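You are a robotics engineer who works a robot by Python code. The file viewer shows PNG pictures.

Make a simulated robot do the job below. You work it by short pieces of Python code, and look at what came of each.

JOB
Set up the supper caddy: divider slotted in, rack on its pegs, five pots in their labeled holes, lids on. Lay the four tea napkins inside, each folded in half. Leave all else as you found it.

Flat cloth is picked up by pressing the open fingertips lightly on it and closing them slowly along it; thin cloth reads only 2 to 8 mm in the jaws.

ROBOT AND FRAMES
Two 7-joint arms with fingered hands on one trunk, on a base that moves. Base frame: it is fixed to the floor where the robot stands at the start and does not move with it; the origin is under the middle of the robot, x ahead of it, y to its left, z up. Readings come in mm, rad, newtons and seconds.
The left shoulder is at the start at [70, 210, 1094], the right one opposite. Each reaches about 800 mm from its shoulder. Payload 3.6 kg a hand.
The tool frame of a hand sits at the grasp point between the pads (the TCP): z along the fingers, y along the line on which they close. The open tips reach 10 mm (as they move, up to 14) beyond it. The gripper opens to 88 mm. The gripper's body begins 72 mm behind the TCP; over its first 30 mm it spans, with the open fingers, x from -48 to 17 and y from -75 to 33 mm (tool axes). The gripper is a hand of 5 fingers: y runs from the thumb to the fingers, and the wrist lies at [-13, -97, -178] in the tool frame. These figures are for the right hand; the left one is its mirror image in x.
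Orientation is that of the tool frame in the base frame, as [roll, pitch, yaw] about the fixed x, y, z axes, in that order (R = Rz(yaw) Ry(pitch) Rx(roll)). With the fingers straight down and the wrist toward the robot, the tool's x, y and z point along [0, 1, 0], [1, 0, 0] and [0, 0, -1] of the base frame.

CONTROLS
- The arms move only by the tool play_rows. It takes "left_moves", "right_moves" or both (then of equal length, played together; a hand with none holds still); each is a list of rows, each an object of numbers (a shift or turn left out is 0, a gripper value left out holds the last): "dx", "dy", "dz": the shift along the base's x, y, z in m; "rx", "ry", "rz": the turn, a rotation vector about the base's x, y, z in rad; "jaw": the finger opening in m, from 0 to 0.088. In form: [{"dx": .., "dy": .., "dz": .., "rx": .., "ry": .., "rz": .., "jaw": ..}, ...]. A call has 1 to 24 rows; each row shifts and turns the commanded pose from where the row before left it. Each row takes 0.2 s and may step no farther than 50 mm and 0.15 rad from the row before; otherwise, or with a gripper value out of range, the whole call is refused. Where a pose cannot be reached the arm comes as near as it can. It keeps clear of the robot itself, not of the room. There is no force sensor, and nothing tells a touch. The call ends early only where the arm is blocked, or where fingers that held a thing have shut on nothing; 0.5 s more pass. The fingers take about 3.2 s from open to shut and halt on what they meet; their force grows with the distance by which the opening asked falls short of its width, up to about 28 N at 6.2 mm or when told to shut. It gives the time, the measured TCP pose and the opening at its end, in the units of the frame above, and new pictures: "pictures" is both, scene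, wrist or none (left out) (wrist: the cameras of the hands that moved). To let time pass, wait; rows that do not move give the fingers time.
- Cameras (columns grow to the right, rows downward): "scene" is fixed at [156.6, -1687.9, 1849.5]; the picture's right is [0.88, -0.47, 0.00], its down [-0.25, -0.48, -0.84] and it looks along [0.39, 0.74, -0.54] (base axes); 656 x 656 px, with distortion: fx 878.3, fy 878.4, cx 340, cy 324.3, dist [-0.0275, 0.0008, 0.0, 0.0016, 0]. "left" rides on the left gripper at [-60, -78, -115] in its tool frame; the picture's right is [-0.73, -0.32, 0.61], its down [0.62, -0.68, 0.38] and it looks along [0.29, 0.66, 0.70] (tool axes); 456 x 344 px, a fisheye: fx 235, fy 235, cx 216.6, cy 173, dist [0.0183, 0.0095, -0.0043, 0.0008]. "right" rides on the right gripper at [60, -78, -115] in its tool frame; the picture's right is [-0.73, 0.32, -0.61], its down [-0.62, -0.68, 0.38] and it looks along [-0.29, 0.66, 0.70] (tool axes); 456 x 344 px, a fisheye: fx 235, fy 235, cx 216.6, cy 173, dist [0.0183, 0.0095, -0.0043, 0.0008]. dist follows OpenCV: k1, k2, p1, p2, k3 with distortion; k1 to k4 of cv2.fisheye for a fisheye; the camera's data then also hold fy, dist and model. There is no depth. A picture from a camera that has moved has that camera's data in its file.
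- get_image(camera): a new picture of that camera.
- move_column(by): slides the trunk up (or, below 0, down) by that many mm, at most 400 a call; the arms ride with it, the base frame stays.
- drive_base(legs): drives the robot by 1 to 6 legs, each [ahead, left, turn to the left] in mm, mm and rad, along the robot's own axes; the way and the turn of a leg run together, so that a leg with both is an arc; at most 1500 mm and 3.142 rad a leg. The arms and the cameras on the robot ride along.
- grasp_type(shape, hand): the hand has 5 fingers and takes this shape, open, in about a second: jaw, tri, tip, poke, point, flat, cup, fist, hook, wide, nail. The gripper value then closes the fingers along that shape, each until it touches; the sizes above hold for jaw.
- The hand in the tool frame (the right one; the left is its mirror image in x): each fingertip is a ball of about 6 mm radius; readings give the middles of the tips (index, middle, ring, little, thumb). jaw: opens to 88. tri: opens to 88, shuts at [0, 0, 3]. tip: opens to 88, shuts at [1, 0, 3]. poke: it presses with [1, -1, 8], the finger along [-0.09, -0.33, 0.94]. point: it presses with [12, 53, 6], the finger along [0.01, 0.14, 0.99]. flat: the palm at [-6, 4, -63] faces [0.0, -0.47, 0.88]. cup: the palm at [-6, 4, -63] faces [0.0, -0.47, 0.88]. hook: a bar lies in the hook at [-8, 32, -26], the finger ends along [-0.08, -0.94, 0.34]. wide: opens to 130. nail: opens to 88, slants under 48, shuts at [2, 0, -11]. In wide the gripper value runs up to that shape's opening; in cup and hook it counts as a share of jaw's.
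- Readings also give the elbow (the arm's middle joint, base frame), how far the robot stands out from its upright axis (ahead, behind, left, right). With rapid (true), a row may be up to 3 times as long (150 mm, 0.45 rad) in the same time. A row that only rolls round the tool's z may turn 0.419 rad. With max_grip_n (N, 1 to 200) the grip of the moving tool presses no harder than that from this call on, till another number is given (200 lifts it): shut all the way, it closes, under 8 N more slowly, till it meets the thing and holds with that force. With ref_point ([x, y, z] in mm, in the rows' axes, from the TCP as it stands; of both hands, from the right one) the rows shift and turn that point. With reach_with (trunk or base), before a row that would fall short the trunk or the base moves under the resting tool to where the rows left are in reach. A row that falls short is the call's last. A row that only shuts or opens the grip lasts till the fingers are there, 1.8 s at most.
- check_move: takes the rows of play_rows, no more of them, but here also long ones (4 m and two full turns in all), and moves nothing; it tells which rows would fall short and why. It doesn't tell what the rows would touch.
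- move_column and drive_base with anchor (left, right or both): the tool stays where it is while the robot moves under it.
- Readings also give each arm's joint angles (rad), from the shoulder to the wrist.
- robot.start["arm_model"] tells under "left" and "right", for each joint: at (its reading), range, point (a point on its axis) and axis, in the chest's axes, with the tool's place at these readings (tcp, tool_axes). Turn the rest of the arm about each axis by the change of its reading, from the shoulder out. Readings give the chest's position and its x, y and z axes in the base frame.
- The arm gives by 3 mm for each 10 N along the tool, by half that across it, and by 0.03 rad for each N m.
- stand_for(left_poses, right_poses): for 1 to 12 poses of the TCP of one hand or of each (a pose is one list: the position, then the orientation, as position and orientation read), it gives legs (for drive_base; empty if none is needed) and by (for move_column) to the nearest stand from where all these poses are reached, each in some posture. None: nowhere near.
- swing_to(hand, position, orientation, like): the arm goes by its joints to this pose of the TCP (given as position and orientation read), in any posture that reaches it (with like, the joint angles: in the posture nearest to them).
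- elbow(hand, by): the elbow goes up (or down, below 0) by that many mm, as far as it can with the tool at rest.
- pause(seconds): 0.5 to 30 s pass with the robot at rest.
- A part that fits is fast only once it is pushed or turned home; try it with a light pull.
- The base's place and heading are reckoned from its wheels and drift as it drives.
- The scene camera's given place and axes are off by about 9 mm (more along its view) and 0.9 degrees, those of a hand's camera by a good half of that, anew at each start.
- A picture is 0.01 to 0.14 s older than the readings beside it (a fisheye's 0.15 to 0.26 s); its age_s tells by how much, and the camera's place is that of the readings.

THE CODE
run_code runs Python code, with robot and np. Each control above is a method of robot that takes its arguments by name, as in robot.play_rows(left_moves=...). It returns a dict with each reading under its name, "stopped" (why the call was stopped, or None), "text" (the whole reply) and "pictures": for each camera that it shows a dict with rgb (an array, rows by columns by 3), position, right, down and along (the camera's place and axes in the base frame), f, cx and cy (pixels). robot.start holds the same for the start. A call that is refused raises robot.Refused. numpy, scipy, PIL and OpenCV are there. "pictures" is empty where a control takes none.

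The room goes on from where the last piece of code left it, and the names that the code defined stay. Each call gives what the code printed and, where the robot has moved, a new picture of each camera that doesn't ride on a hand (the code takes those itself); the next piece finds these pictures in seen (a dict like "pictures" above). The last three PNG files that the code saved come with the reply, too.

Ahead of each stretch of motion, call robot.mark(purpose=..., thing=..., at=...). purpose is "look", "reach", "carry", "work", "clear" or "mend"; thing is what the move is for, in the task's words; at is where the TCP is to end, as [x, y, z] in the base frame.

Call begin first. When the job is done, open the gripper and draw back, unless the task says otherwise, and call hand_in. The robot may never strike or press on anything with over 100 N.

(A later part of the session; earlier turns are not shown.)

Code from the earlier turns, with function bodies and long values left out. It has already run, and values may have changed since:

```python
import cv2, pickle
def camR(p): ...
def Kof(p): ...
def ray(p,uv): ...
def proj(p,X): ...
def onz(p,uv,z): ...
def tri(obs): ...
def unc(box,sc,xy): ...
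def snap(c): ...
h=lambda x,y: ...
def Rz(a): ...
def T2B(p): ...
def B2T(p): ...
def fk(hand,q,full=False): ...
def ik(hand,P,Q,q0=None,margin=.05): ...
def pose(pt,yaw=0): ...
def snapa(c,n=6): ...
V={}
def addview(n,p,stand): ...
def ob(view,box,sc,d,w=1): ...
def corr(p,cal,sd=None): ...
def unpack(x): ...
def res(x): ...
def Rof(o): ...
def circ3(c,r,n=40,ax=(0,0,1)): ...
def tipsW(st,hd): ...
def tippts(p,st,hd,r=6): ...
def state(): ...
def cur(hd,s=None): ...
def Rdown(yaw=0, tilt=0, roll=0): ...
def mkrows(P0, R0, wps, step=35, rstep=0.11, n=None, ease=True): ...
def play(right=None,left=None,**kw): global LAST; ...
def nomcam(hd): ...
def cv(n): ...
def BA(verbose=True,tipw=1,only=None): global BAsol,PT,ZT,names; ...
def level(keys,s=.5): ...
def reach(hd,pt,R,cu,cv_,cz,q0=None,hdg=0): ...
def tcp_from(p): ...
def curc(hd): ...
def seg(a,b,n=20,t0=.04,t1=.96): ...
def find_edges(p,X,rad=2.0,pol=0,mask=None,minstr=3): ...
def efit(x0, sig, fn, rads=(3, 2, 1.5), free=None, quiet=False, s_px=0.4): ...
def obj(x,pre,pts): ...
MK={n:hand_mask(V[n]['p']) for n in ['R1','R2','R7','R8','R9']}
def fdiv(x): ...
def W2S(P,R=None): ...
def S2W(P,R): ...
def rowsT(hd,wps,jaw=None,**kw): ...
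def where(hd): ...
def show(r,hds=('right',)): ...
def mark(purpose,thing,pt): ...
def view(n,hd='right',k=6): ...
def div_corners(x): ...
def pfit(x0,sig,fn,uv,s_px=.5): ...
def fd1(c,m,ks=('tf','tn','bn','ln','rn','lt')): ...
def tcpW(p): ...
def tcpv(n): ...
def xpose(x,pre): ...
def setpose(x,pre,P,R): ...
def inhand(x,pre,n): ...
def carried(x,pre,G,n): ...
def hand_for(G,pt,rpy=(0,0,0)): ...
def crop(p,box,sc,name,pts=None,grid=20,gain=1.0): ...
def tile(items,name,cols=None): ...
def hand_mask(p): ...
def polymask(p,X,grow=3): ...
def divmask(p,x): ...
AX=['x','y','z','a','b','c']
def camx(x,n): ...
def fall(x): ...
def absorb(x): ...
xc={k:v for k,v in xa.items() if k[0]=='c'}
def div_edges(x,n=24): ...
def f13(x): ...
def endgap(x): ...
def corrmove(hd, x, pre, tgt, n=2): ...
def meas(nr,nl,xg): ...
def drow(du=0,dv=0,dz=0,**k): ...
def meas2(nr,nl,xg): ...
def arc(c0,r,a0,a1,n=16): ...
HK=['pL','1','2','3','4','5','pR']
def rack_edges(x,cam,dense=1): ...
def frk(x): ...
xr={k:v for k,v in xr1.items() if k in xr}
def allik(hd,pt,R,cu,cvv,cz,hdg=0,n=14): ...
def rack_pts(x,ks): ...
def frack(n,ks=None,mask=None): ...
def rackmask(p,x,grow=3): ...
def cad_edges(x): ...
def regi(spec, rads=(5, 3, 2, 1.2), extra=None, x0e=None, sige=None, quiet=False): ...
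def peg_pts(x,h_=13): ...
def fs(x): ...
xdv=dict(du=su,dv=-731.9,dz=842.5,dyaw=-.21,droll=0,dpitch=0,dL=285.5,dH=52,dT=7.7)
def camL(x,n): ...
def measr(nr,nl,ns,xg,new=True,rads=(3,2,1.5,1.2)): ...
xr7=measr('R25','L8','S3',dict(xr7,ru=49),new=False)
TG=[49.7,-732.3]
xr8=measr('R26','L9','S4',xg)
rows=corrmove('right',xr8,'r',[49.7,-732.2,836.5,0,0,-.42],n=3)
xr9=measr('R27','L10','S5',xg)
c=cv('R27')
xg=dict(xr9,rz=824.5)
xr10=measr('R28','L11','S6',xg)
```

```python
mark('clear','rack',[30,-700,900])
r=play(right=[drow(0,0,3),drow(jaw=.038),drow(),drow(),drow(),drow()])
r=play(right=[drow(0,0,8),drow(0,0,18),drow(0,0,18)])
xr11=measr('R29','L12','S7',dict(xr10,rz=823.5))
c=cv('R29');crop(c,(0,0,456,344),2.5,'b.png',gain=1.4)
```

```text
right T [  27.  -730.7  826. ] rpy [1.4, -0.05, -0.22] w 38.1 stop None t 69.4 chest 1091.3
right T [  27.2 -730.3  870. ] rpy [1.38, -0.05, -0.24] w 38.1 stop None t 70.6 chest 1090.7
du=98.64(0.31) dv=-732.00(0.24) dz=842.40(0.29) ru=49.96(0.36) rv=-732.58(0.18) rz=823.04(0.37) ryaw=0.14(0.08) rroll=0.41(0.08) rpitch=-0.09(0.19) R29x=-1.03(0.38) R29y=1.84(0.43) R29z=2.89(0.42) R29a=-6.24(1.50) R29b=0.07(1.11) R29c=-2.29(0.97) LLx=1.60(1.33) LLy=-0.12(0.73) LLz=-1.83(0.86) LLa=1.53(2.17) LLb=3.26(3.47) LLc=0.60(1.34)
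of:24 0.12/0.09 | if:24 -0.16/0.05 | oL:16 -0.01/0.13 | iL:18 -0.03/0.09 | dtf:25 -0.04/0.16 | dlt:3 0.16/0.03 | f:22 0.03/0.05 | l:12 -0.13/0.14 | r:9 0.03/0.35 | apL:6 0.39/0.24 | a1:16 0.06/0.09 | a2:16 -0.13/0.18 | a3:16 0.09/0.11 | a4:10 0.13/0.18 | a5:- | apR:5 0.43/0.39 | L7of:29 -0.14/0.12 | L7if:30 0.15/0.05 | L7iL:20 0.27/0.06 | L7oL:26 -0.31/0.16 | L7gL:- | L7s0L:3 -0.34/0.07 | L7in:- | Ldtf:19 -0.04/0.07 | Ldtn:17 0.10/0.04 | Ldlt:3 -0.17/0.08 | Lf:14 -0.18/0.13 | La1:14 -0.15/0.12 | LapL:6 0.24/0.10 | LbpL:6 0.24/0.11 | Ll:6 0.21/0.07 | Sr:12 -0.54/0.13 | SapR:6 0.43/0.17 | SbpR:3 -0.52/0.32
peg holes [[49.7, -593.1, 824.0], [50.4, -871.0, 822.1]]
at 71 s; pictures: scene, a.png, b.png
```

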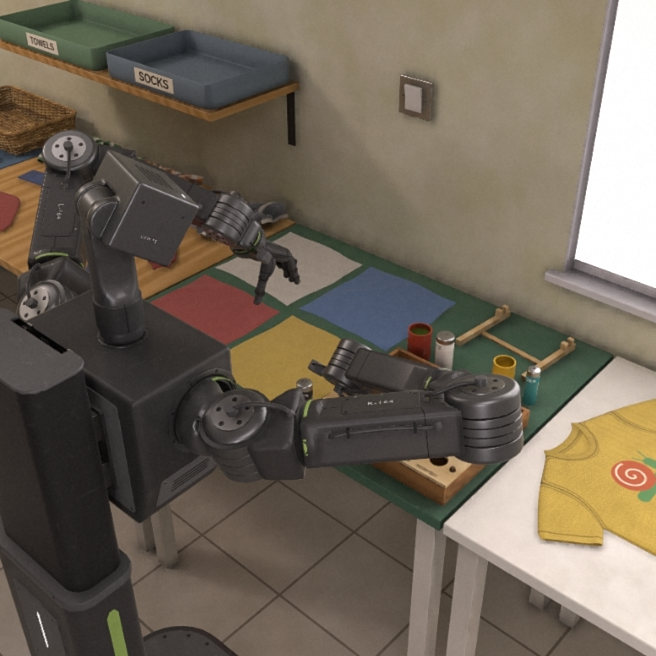

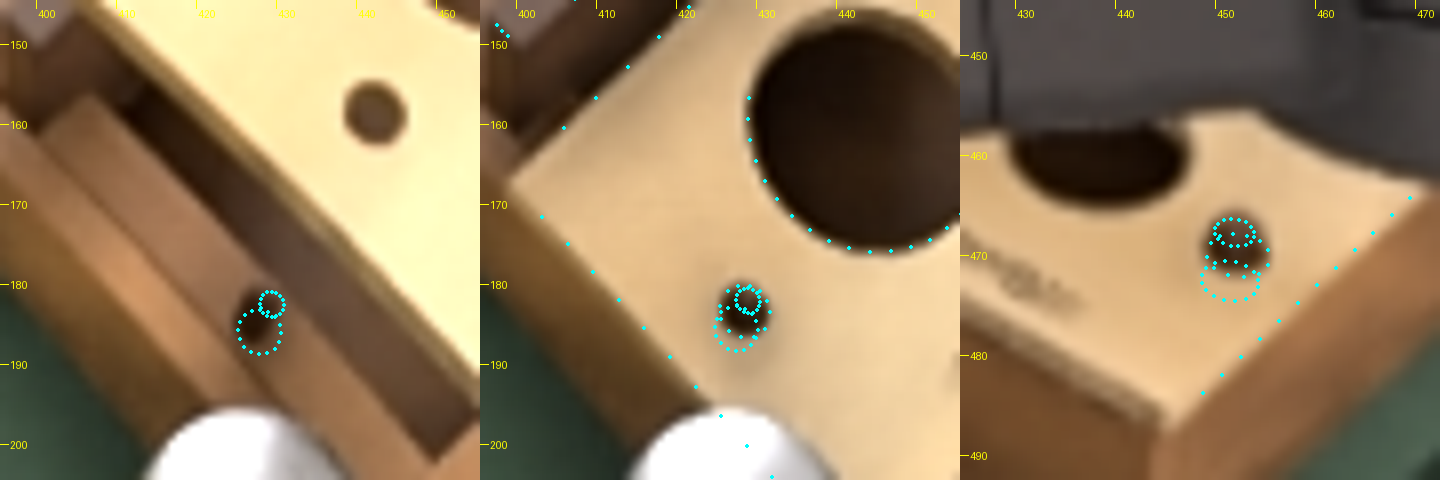

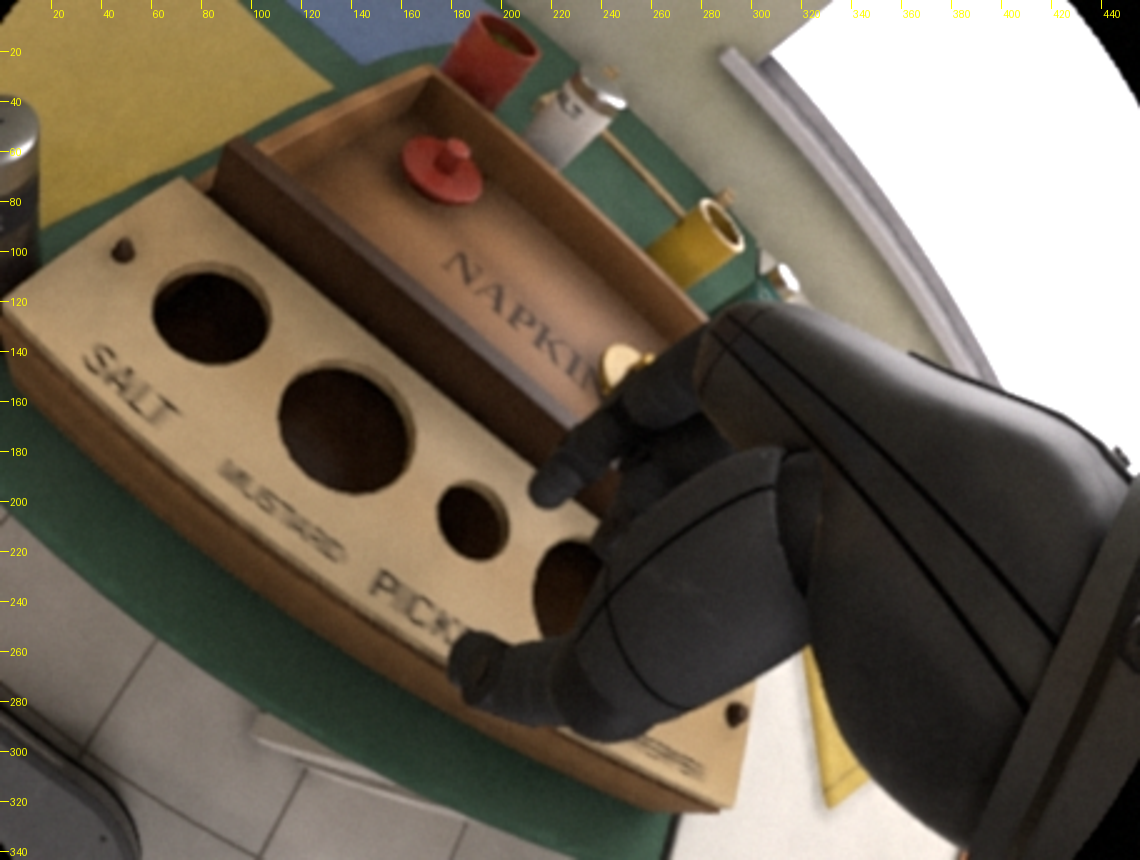

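```python
xrk={k:v for k,v in xr11.items() if k[0]=='r' and not k.startswith('right')};xrk.update(rroll=0,rpitch=0,rz=823.3,ru=49.7,rv=-732.3,ryaw=0.05)
def cyl_edges(x,pre,cam,z0,z1,n=10):
    # pose origin at the top centre; silhouettes between depths z0..z1 below the top
    P,R=xpose(x,pre);cl=(cam['position']-P)@R;r=x[pre+'D']/2;a=np.arctan2(cl[1],cl[0]);b=np.arccos(min(1,r/np.hypot(*cl[:2])));e={}
    for k,s_ in(('sa',1),('sb',-1)):
        q=r*np.array([np.cos(a+s_*b),np.sin(a+s_*b)]);e[k]=seg((*q,-z0),(*q,-z1),n,0,1)
    a=np.degrees(a);b=np.degrees(b)
    e['bot']=arc((0,0,-x[pre+'H']),r,a-b+12,a+b-12,14);e['top']=arc((0,0,0),r,a+b+10,a+360-b-10,20);e['topn']=arc((0,0,0),r,a-b+10,a+b-10,14)
    return {k:obj(x,pre,v) for k,v in e.items()}
POT={'salt':dict(pu=317.8,pv=-665.5,pz=863,pD=35,pH=84,pyaw=0),'mustard':dict(pu=342,pv=-786.5,pz=846,pD=42,pH=67,pyaw=0),'picks':dict(pu=345,pv=-849,pz=854,pD=24,pH=75,pyaw=0),'relish':dict(pu=325.3,pv=-598,pz=846,pD=48,pH=67,pyaw=0),'pepper':dict(pu=20,pv=-553,pz=856,pD=28,pH=77,pyaw=0)}
X,e=tri([(cv('S0'),unc((285,365),12,(235,205))),(camL(xr11,'L7'),(427.3,210.9)),(cv('L2'),(451.5,244))]);print('pepper top',B2T(X),e)
POT['pepper'].update(pu=B2T(X)[0],pv=B2T(X)[1],pz=B2T(X)[2]);POT['pepper']['pH']=POT['pepper']['pz']-779
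PV={'salt':(['R1','R2','R7','R12','R6','R18'],16,45,[]),'mustard':(['R1','R2','R7','R8','R24','S0'],5,38,['top']),'picks':(['R1','R2','S0','R27'],14,45,[]),'relish':(['R1','R2','R7','R12','R6','R18'],4,28,['top']),'pepper':(['S0','R3','L7','L2'],16,45,[])}
for nm,(vs,z0,z1,ex) in PV.items():
    def f(x):
        o=[]
        for n in vs:
            c=camL(xr11,n) if n=='L7' else cv(n);e=cyl_edges(x,'p',c,z0,z1);o+=[(c,e[k],0,MK.get(n) if n[0]=='R' and nm not in('pepper','salt') else None,n+k) for k in ['sa','sb']+ex]
        return o
    print(nm);POT[nm]=efit(POT[nm],dict(pu=3,pv=3,pD=3,pz=2 if ex else 0),f,rads=(2.5,1.5,1.2),quiet=True);print({k:round(float(v),1) for k,v in POT[nm].items()})
tile([(V['L1']['p'],(312,60,372,130),5),(V['L1']['p'],(380,0,440,70),5),(V['R27']['p'],(285,75,345,145),5),(V['R19']['p'],(130,274,230,344),5),(V['R3']['p'],(10,0,80,70),5),(V['R2']['p'],(210,100,280,170),5)],'a.png',3)
```

```text
pepper top [  25.8 -557.6  865.5] [0.2, 0.8, 1.0]
salt
{'pu': 318.7, 'pv': -665.3, 'pz': 863.0, 'pD': 36.6, 'pH': 84.0, 'pyaw': 0.0}
mustard
{'pu': 342.5, 'pv': -788.2, 'pz': 842.4, 'pD': 43.3, 'pH': 67.0, 'pyaw': 0.0}
picks
{'pu': 345.8, 'pv': -849.9, 'pz': 854.0, 'pD': 24.5, 'pH': 75.0, 'pyaw': 0.0}
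relish
{'pu': 323.4, 'pv': -600.3, 'pz': 845.0, 'pD': 47.6, 'pH': 67.0, 'pyaw': 0.0}
pepper
{'pu': 25.4, 'pv': -557.8, 'pz': 865.5, 'pD': 29.0, 'pH': 86.5, 'pyaw': 0.0}
at 71 s; pictures: a.png
```

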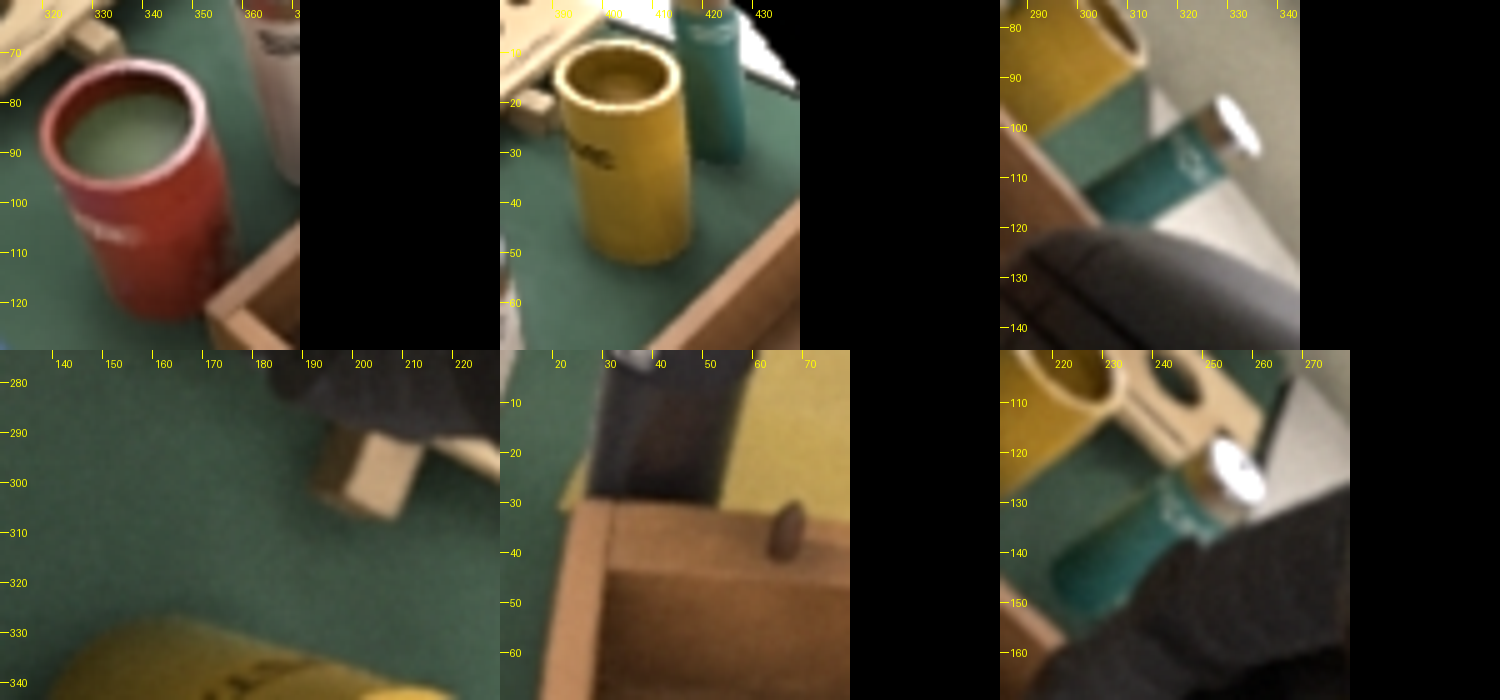

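```python
mark('reach','pepper pot',[25.4,-557.8,850])
LAST=robot.grasp_type(shape='tri',hand='right')
rows=rowsT('right',[([26,-690,905],Rdown(0)),([25.4,-575,905],None),([25.4,-557.8,890],None)],jaw=52)
print(robot.check_move(right_moves=rows+[{'dz':-.04}])['text'][:200])
r=play(right=rows,max_grip_n=12);print(r['right_fingertips'])
c=view('R30');x=POT['pepper']
crop(c,(60,80,456,344),3,'b.png',gain=1.6,pts=proj(c,np.vstack(list(cyl_edges(x,'p',c,5,80).values())+list(rack_edges(xrk,c).values())+[cad_edges(xc)[k] for k in('oL','bL')])))
```

```text
every row is in reach
right fingertips at the last pose, as now bent (base frame): [[730.0, -491.0, 847.0], [736.0, -504.0, 845.0], [690.0, -538.0, 896.0], [694.0, -547.0, 902.0], [642.0, -535.0, 849.
right T [  25.7 -557.8  890.2] rpy [0.19, 0.31, 0.14] w 51.8 stop None t 74.2 chest 1091.8
[[6.6, 32.1, 3.3], [-8.6, 32.3, 4.0], [-21.3, -5.6, -45.8], [-31.2, -6.9, -51.6], [-0.1, -32.2, 2.1]]
at 74 s; pictures: scene, b.png
```

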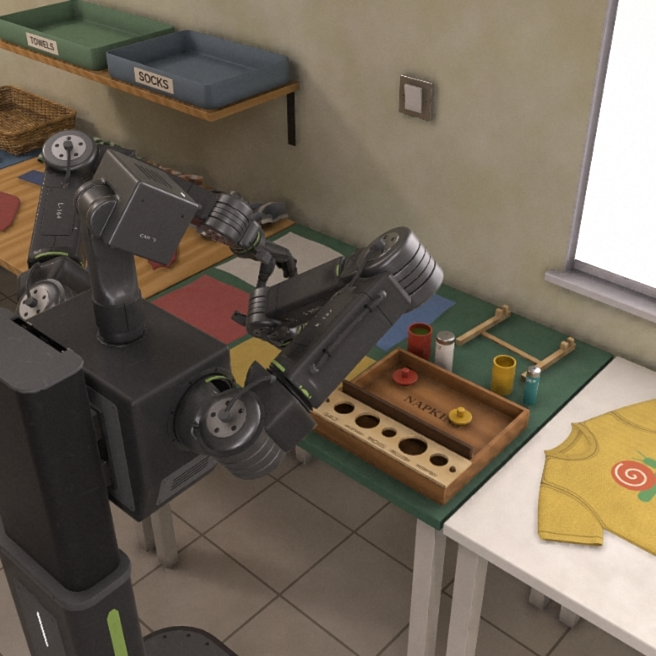

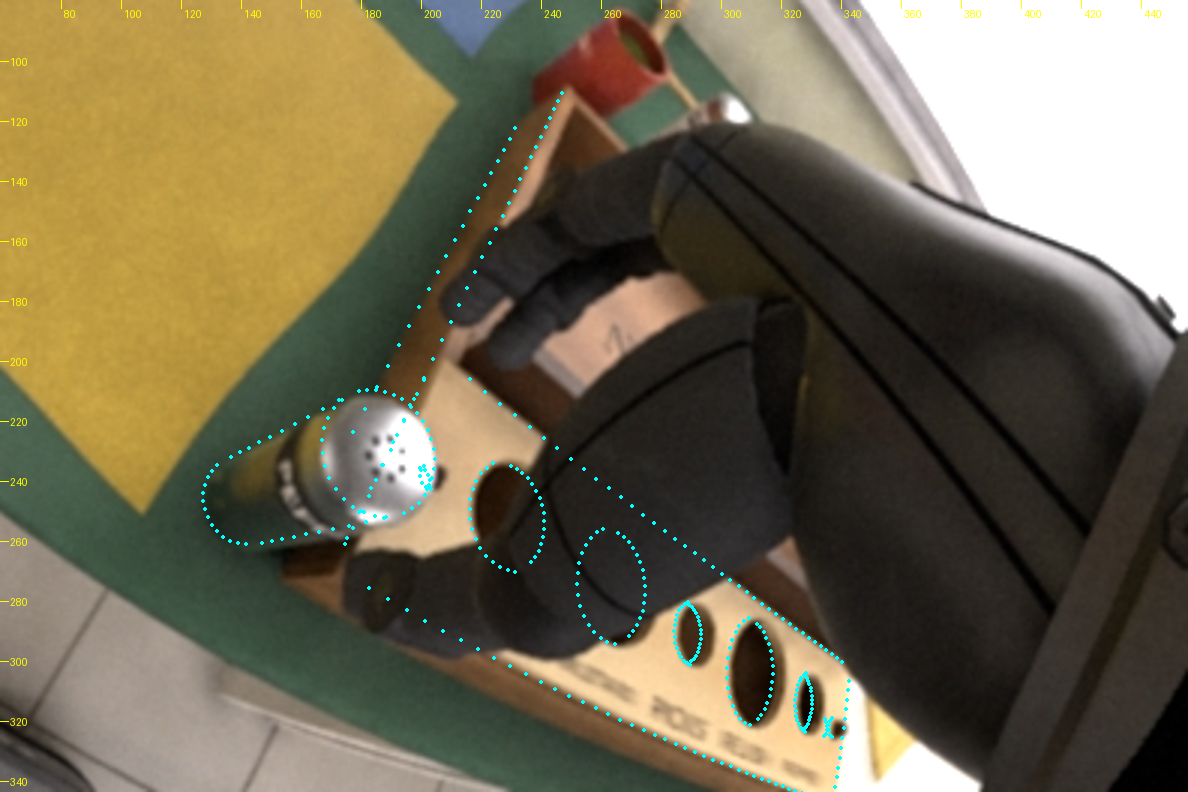

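```python
cs=view('S8','scene',10)
crop(cs,(305,385,475,510),7,'a.png',gain=1.3,grid=0)
def fpot(n,z0,z1,ks,mask=True):
    def f(x):
        c=camx(x,n) if n+'x' in x else cv(n);e=cyl_edges(x,'p',c,z0,z1,14);return [(c,e[k],0,MK[n] if mask else None,k) for k in ks]
    return f
xp=efit(POT['pepper'],dict(pu=2,pv=2,pD=1),fpot('R30',12,60,['sa','sb'],False))
r=play(right=rowsT('right',[([xp['pu'],xp['pv'],850.5],Rdown(0))],step=20))
r=play(right=[{'jaw':0.0}],max_grip_n=12);print(r['right_fingertips'])
c=view('R31')
crop(c,(110,140,300,310),5,'b.png',gain=2,pts=proj(c,np.vstack(list(cyl_edges(xp,'p',c,5,80).values()))))
```

```text
pu=25.68(1.47) pv=-558.66(1.19) pD=28.28(0.63)
sa:12 -0.07/0.63 | sb:10 -0.06/0.30
right T [  25.8 -559.3  850.5] rpy [-0.31, 0.03, 0.18] w 51.8 stop None t 75.3 chest 1091.8
right T [  25.9 -559.4  850.3] rpy [-0.3, 0.03, 0.16] w 21.8 stop None t 77.4 chest 1091.8
[[8.1, 15.6, 2.8], [-7.0, 14.0, 2.7], [-20.3, -6.5, -50.7], [-30.5, -5.4, -58.1], [0.1, -19.1, 1.8]]
at 77 s; pictures: scene, a.png, b.png
```

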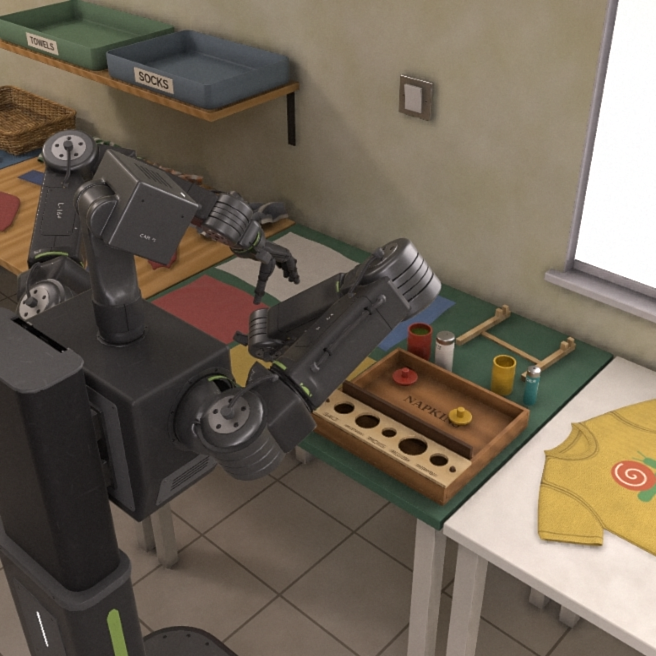

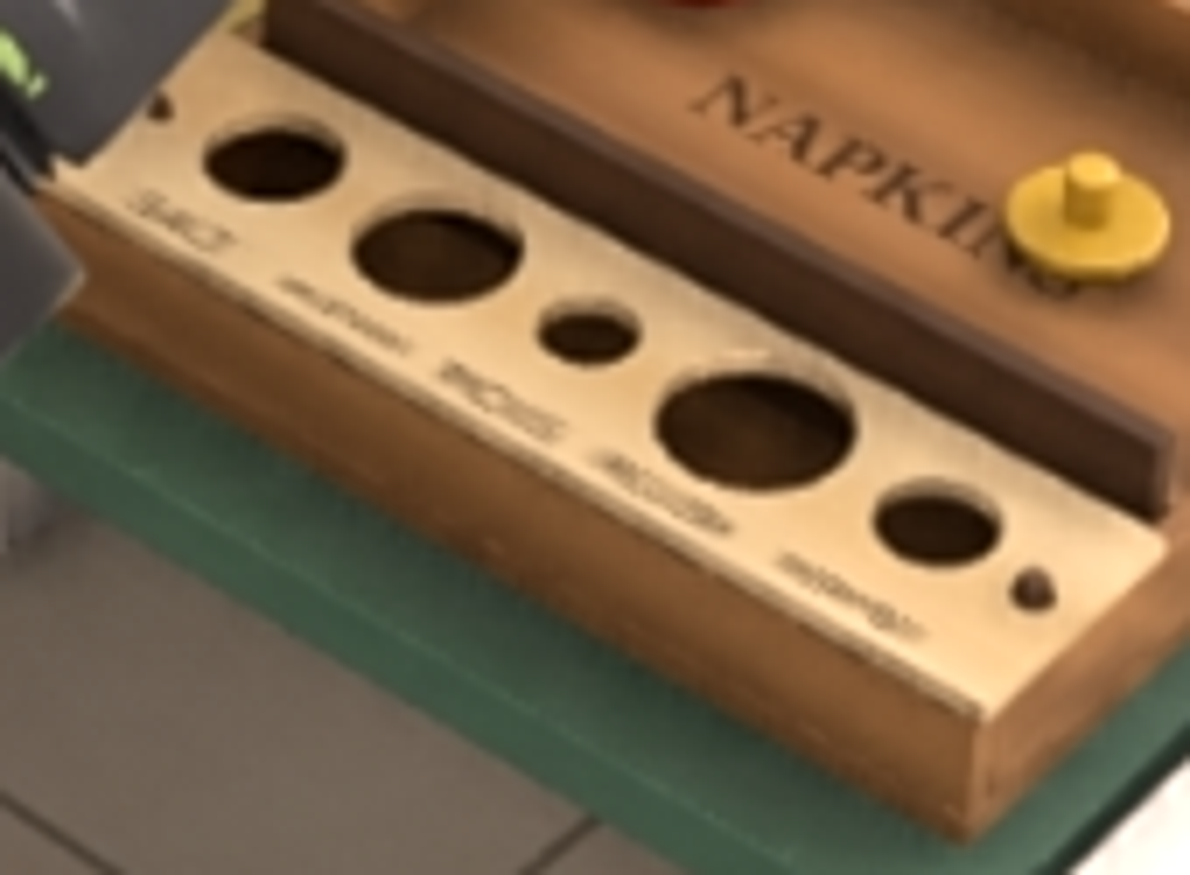

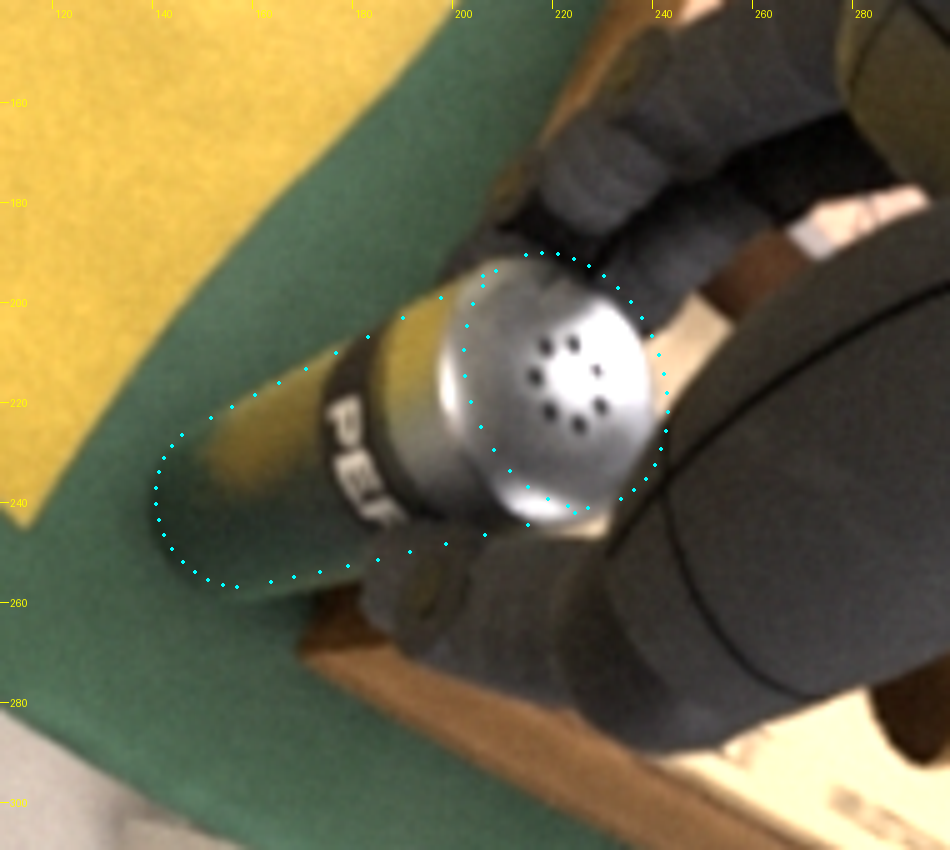

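```python
def holeT(k): return B2T(rack_pts(xrk,[k])[0])
xp=dict(xp,pu=25.2,pv=-559,pD=28.5,proll=0,ppitch=0,pz=865.5,pH=86.5)
G=inhand(xp,'p','R31')
hT=holeT('5');print(hT)
mark('carry','pepper pot',[hT[0],hT[1],862])
pt,Rh=hand_for(G,[hT[0],hT[1],hT[2]+xp['pH']+7])
r=play(right=rowsT('right',[([26,-559,905],None),([32,-590,922],None),(pt+[0,15,22],Rh),(pt+[0,0,12],Rh),(pt,Rh)],step=35))
def potmask(c,x,grow=3):
    X=np.vstack([obj(x,'p',circ3((0,0,z),x['pD']/2,24)) for z in(0,-x['pH'])]);uv=proj(c,X).round().astype(np.int32)
    m=np.zeros(c['rgb'].shape[:2],np.uint8);cv2.fillConvexPoly(m,cv2.convexHull(uv),1);return cv2.dilate(m,np.ones((2*grow+1,)*2,np.uint8))>0
def handgeo(n,st_):
    # geometric hand mask: everything right of the fingers in the picture
    m=np.zeros((344,456),np.uint8)
    cv2.fillPoly(m,[np.array([(456,185),(300,116),(272,128),(238,138),(212,165),(196,190),(205,205),(228,212),(222,240),(186,240),(176,262),(184,282),(240,298),(262,292),(322,264),(330,300),(385,344),(456,344)],np.int32)],1);return m>0
HG=handgeo(0,0)
PLACED={}
def measp(n,xg,hk,z0=12,ks=('sa','sb','bot'),new=True,rads=(4,2.5,1.5,1.2),sigp=None,box=(100,150,300,320)):
    c=view(n) if new else cv(n)
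    M=HG|potmask(c,xg)
    for q in PLACED.values(): M=M|potmask(c,q)
    def f(x):
        c=camx(x,n);d=rack_edges(dict(x,rT=0),c);e=cyl_edges(x,'p',c,z0,x['pH']-4,16);dv=div_edges(xdv)
        return [(c,d[k],0,M,k) for k in ['f','l','r']+['a'+k for k in HK[1:-1] if k not in PLACED]]+[(c,dv['tf'],0,M,'dtf')]+[(c,e[k],0,HG if k!='top' else None,k) for k in ks]
    x0=dict(xrk);x0.update({k:v for k,v in xg.items() if k[0]=='p'});sig=sigp or dict(pu=1.5,pv=1.5,pz=.5,proll=2,ppitch=2,pD=.5,pH=.3)
    sig=dict(sig)
    for k,s_ in zip(AX,[1.5,1.5,1,3,3,3]): x0[n+k]=0;sig[n+k]=s_
    x=efit(x0,sig,f,rads=rads)
    bot=B2T(obj(x,'p',[(0,0,-x['pH'])])[0]);print('bottom - hole',(bot-holeT(hk)).round(2).tolist())
    c=camx(x,n);crop(c,box,5,'b.png',gain=1.6,pts=proj(c,np.vstack([q[1] for q in f(x)])))
    return x
view('R32')
xp2=measp('R32',carried(xp,'p',G,'R32'),'5',new=False)
```

```text
[  56.  -839.   823.3]
right T [  56.8 -839.4  901.3] rpy [-0.13, -0.13, 0.11] w 20.8 stop None t 81.1 chest 1092.3
pu=56.96(1.53) pv=-836.18(0.87) pz=916.44(0.51) pD=27.03(0.28) pH=86.53(0.30) proll=-0.27(0.58) ppitch=4.05(1.08) R32x=0.46(0.69) R32y=0.04(0.51) R32z=1.08(0.45) R32a=1.13(2.42) R32b=4.75(3.82) R32c=2.60(1.12)
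f:29 -0.07/0.09 | l:- | r:4 0.42/0.24 | a1:- | a2:11 -0.21/0.10 | a3:16 0.06/0.11 | a4:16 -0.20/0.27 | a5:6 -0.72/0.09 | dtf:42 0.14/0.27 | sa:6 -0.13/0.69 | sb:13 0.05/0.37 | bot:12 -0.03/0.32
bottom - hole [-5.11, 2.41, 6.83]
at 81 s; pictures: scene, b.png
```

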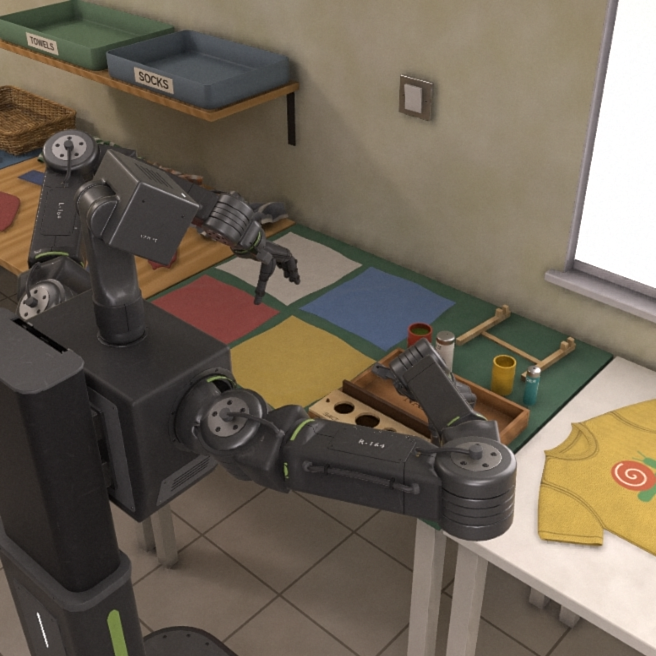

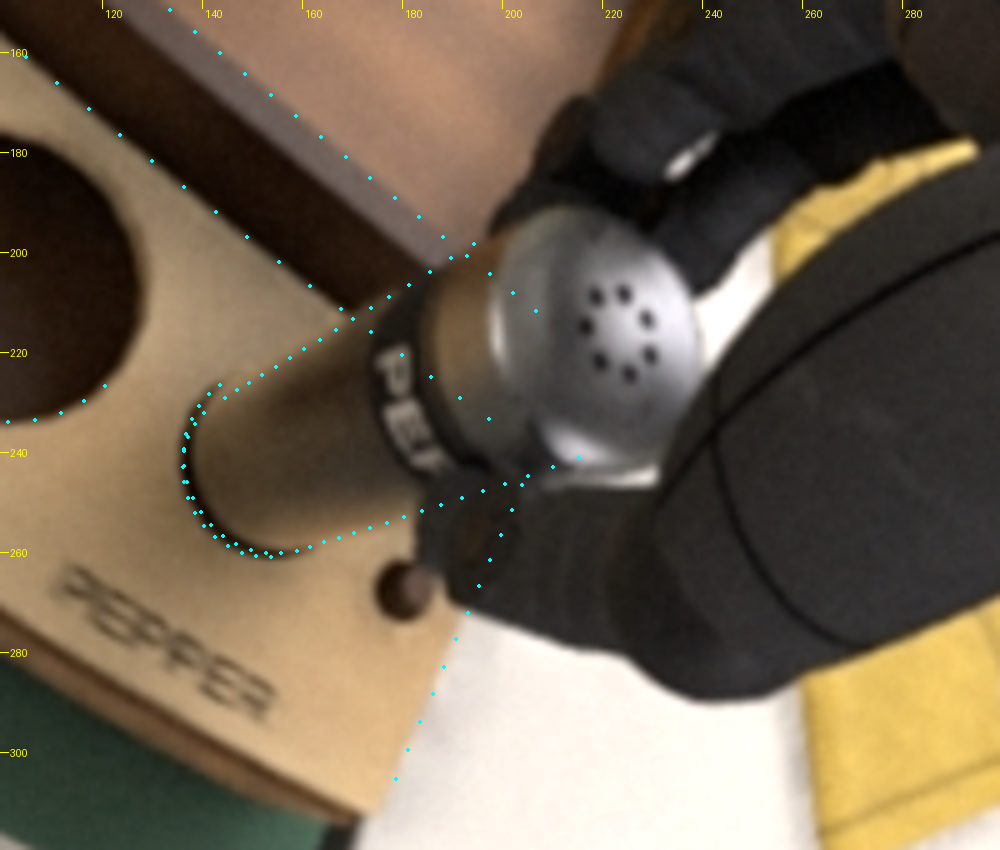

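```python
def measp(n,xg,hk,z0=12,ks=('sa','sb','bot'),new=True,rads=(3,2,1.2),sigp=None,box=(110,180,250,280),pol={},dots=None,sc=8,gain=1.8):
    c=view(n) if new else cv(n)
    M=HG|potmask(c,xg)
    for q in PLACED.values(): M=M|potmask(c,q)
    def f(x):
        c=camx(x,n);d=rack_edges(dict(x,rT=0),c);e=cyl_edges(x,'p',c,z0,x['pH']-4,16);dv=div_edges(xdv)
        return [(c,d[k],0,M,k) for k in ['f','l','r']+['a'+k for k in HK[1:-1] if k not in PLACED and k!=hk]]+[(c,d['a'+hk][3:-3],-pol.get('bot',0),HG,'hole')]+[(c,dv['tf'],0,M,'dtf')]+[(c,e[k],pol.get(k,0),HG if k[:3]!='top' else None,k) for k in ks]
    x0=dict(xrk);x0.update({k:v for k,v in xg.items() if k[0]=='p'});sig=dict(sigp or dict(pu=1.,pv=1.,pz=.5,proll=2,ppitch=2,pD=.5,pH=.3))
    for k,s_ in zip(AX,[1.5,1.5,1,3,3,3]): x0[n+k]=0;sig[n+k]=s_
    x=efit(x0,sig,f,rads=rads)
    bot=B2T(obj(x,'p',[(0,0,-x['pH'])])[0]);print('bottom - hole',(bot-holeT(hk)).round(2).tolist())
    c=camx(x,n);crop(c,box,sc,'b.png',gain=gain,grid=10,pts=proj(c,np.vstack([q[1] for q in f(x)]+[obj(x,'p',[(0,0,0)])])))
    return x
c=cv('R32');e=cyl_edges(xp2,'p',c,12,80);uv=proj(c,e['bot']);tg=np.gradient(uv,axis=0);print(uv[7],[-tg[7,1],tg[7,0]])
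xg=carried(xp,'p',G,'R32');xg.update(ppitch=1.3)
xp2=measp('R32',xg,'5',new=False,pol={'bot':-1 if -tg[7,1]<0 else 1},rads=(2,1.5,1.2));POLB=-1 if -tg[7,1]<0 else 1
```

```text
[138.6 252.1] [np.float64(-2.783525295712181), np.float64(1.6015194702301443)]
pu=56.71(0.94) pv=-838.55(0.72) pz=916.47(0.50) pD=27.59(0.25) pH=86.52(0.30) proll=0.72(0.52) ppitch=2.04(0.67) R32x=0.92(0.75) R32y=-0.00(0.51) R32z=1.34(0.49) R32a=1.00(2.38) R32b=7.13(4.22) R32c=3.08(1.11)
f:29 -0.06/0.06 | l:- | r:4 0.39/0.24 | a1:- | a2:11 -0.21/0.11 | a3:16 0.06/0.11 | a4:16 -0.12/0.28 | hole:10 -0.65/0.11 | dtf:42 0.17/0.28 | sa:6 -0.07/0.18 | sb:11 0.19/0.41 | bot:14 0.04/0.29
bottom - hole [-2.33, 1.53, 6.72]
at 81 s; pictures: b.png
```

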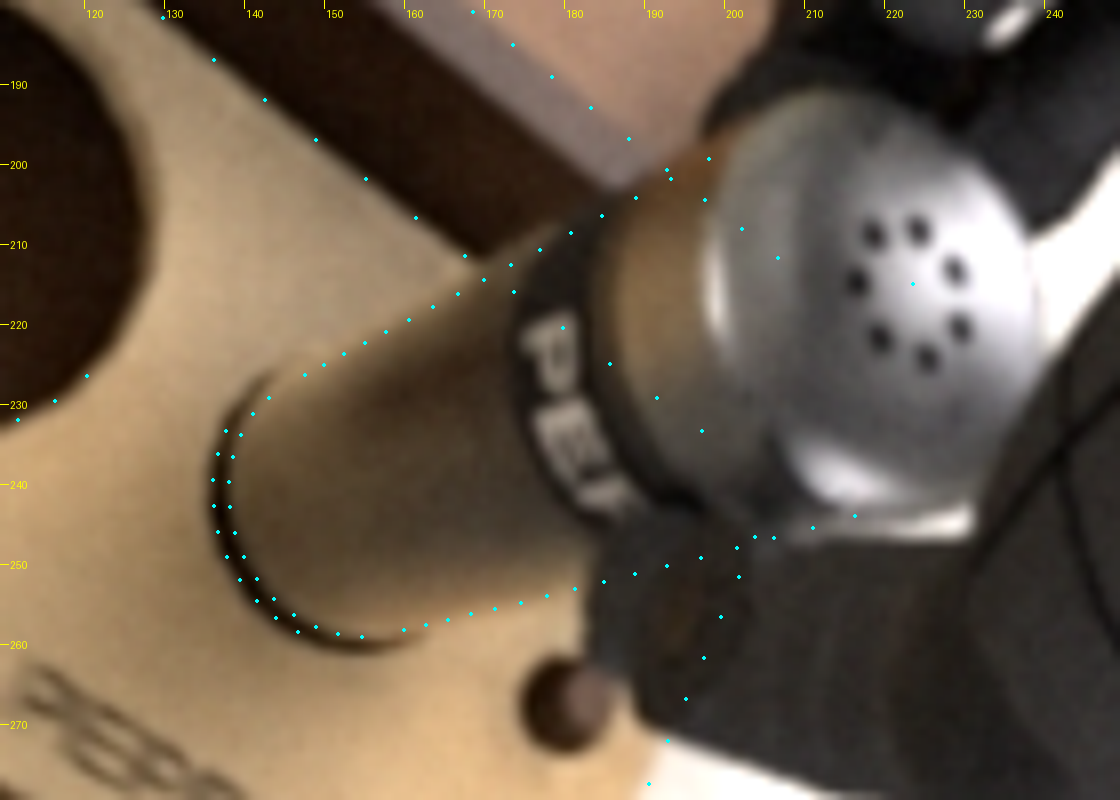

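```python
def potgo(x,hk,h_,n=3,off=(0,0)):
    hT=holeT(hk);return corrmove('right',x,'p',[hT[0]+off[0],hT[1]+off[1],hT[2]+h_+x['pH'],0,0,x['pyaw']],n=n)
for k in '12345': xrk['rd'+k]=xr['rd'+k]+.7
Gp=inhand(xp2,'p','R32')
r=play(right=potgo(xp2,'5',2.0))
view('R33');xp3=measp('R33',carried(xp2,'p',Gp,'R33'),'5',new=False,pol={'bot':POLB},rads=(1.5,1.2))
```

```text
right T [  56.4 -839.9  896.6] rpy [-0.8, -1.94, 0.17] w 20.8 stop None t 82.2 chest 1092.3
pu=56.07(0.82) pv=-838.76(0.59) pz=911.75(0.50) pD=27.90(0.24) pH=86.50(0.30) proll=0.02(0.42) ppitch=0.44(0.60) R33x=0.60(0.58) R33y=-0.21(0.46) R33z=-0.01(0.39) R33a=-0.38(2.21) R33b=3.95(3.32) R33c=0.99(0.98)
f:29 -0.07/0.13 | l:- | r:5 0.31/0.24 | a1:- | a2:10 -0.00/0.14 | a3:16 0.17/0.18 | a4:15 -0.10/0.39 | hole:10 -0.28/0.22 | dtf:42 0.07/0.24 | sa:6 0.16/0.38 | sb:11 0.15/0.31 | bot:14 0.03/0.29
bottom - hole [-0.55, 0.26, 1.96]
at 82 s; pictures: scene, b.png
```

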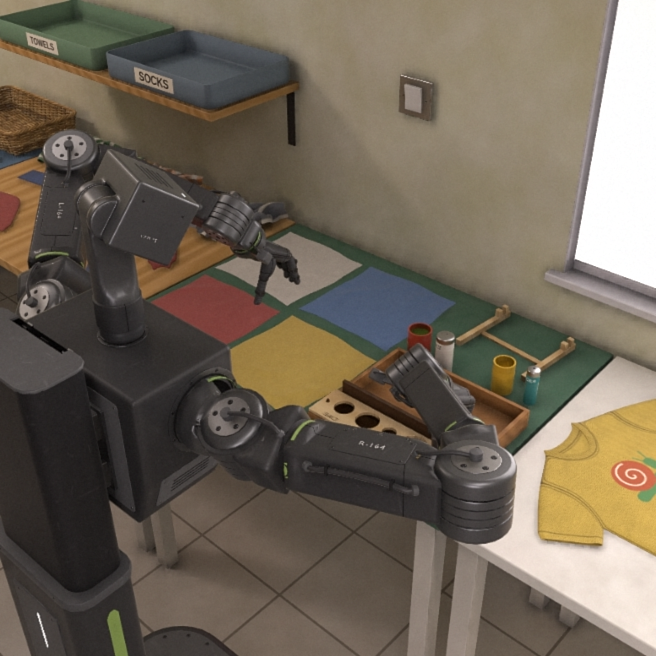

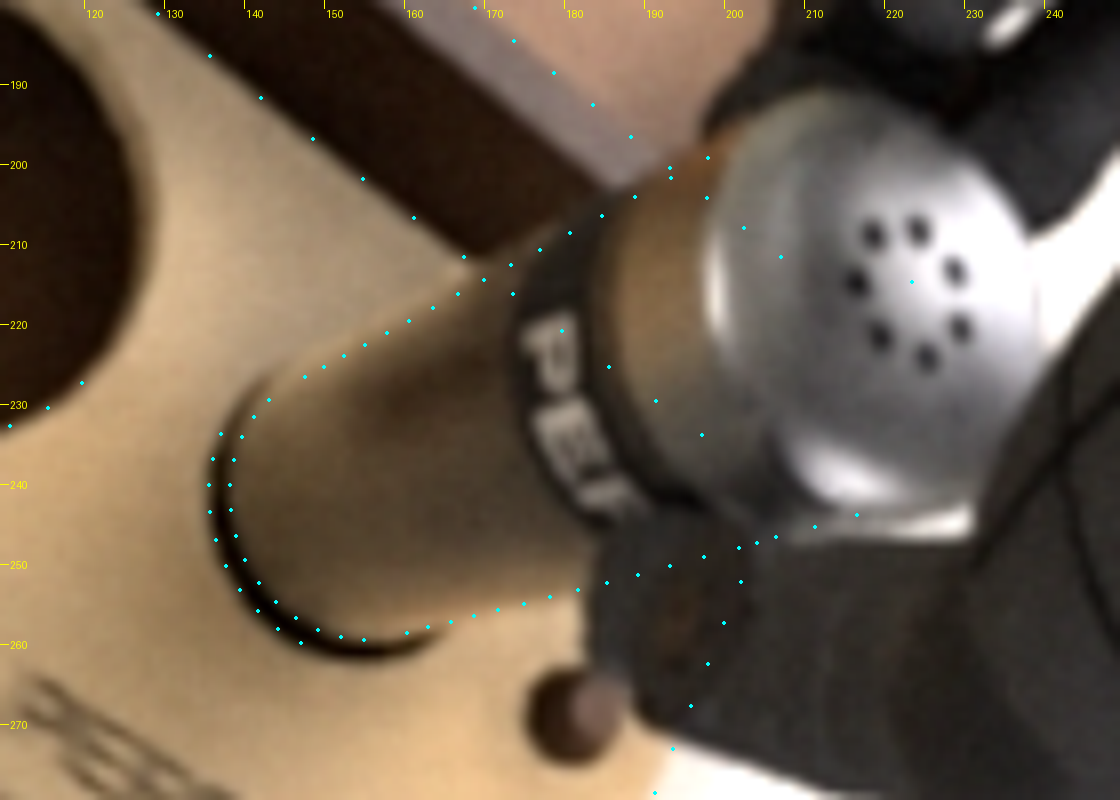

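```python
def inhand_diff(a,b,box=(195,185,245,245)):
    A=a['rgb'][box[1]:box[3],box[0]:box[2]].mean(2).astype(np.float32);B=b['rgb'][box[1]:box[3],box[0]:box[2]].mean(2).astype(np.float32)
    w=np.eye(2,3,dtype=np.float32)
    try: cc,w=cv2.findTransformECC(A,B,w,cv2.MOTION_TRANSLATION,(3,50,1e-4),None,3)
    except Exception as e: return None
    return w[:,2].round(2).tolist(),round(cc,3)
z0_=where('right')[0][2]
r=play(right=[drow(.4,-.2,-2),drow(0,0,-4),drow(0,0,-5)])
p=snapa('right',3);d=inhand_diff(V['R33']['p'],p,(210,200,236,230));print(d,where('right')[0][2]-z0_)
if d and np.hypot(*d[0])<1.5 and where('right')[0][2]-z0_<-9.5:
    r=play(right=[drow(0,0,-7),drow(0,0,-8),drow(0,0,-6),drow(0,0,-3.3)])
    p=snapa('right',3);print(inhand_diff(V['R33']['p'],p,(210,200,236,230)),where('right')[0][2]-z0_)
crop(p,(110,150,300,300),5,'b.png',gain=1.8)
```

```text
right T [  57.1 -839.4  886.2] rpy [-0.82, -1.96, 0.2] w 20.8 stop None t 83.2 chest 1092.3
([0.05000000074505806, 0.009999999776482582], 0.998) -10.353855200114594
right T [  56.6 -840.   861.6] rpy [-0.8, -1.94, 0.19] w 20.5 stop None t 84.5 chest 1092.3
([-0.17000000178813934, 0.15000000596046448], 0.995) -35.00091120198067
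at 85 s; pictures: scene, b.png
```

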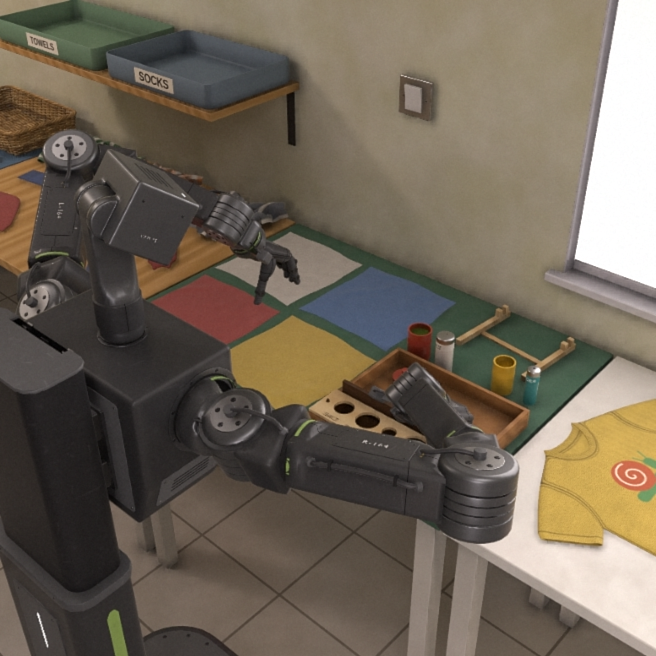

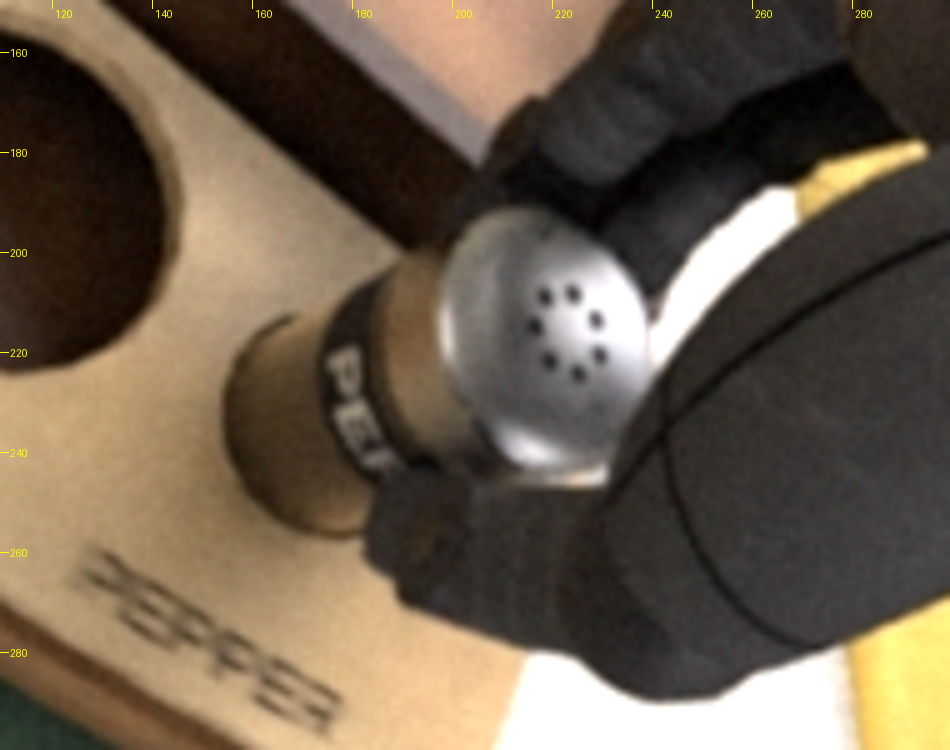

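```python
def placed(nm,hk,x):
    hT=holeT(hk);PLACED[hk]=dict(x,pu=hT[0],pv=hT[1],pz=790.3+x['pH'],proll=0,ppitch=0)
def release_to(nm_old,nm,opening,open2,hz=22,yaw=0):
    x=POT[nm];P=where('right')[0]
    mark('clear',nm_old+' pot',P+[0,0,45])
    play(right=[drow(0,0,-.7,jaw=opening/1000)]+[drow()]*3)
    mark('reach',nm+' pot',[x['pu'],x['pv'],x['pz']-10])
    rows=rowsT('right',[([P[0],P[1],900],None),([P[0]+40,P[1]+.15*(x['pv']-P[1]),910],Rdown(0)),([x['pu']-25,x['pv']-.1*(x['pv']-P[1]),900],Rdown(yaw)),([x['pu'],x['pv'],x['pz']+hz],None)],step=40)
    rows[2]['jaw']=open2/1000
    t=robot.check_move(right_moves=rows+[{'dz':-.035}])['text'];print(t[:150])
    return play(right=rows)
placed('pepper','5',xp3)
r=release_to('pepper','relish',46,68);print(r['right_fingertips'])
c=view('R34');x=POT['relish']
crop(c,(90,140,330,320),5,'b.png',gain=1.6,pts=proj(c,np.vstack(list(cyl_edges(x,'p',c,5,60).values()))))
```

```text
right T [  56.9 -840.1  860.9] rpy [-0.8, -1.94, 0.18] w 45.4 stop None t 86.5 chest 1092.3
every row is in reach
right fingertips at the last pose, as now bent (base frame): [[1002.0, -425.0, 828.0], [1009.0, -439.0, 829.0], [981.0, -465.0, 
right T [ 323.3 -600.3  866.5] rpy [-0.17, -0.09, 0.12] w 69.1 stop None t 90.3 chest 1092.3
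[[8.5, 39.0, 3.7], [-7.3, 40.0, 3.5], [-21.2, -7.2, -45.8], [-30.3, -7.5, -52.1], [-0.5, -39.9, 2.9]]
at 90 s; pictures: scene, b.png
```

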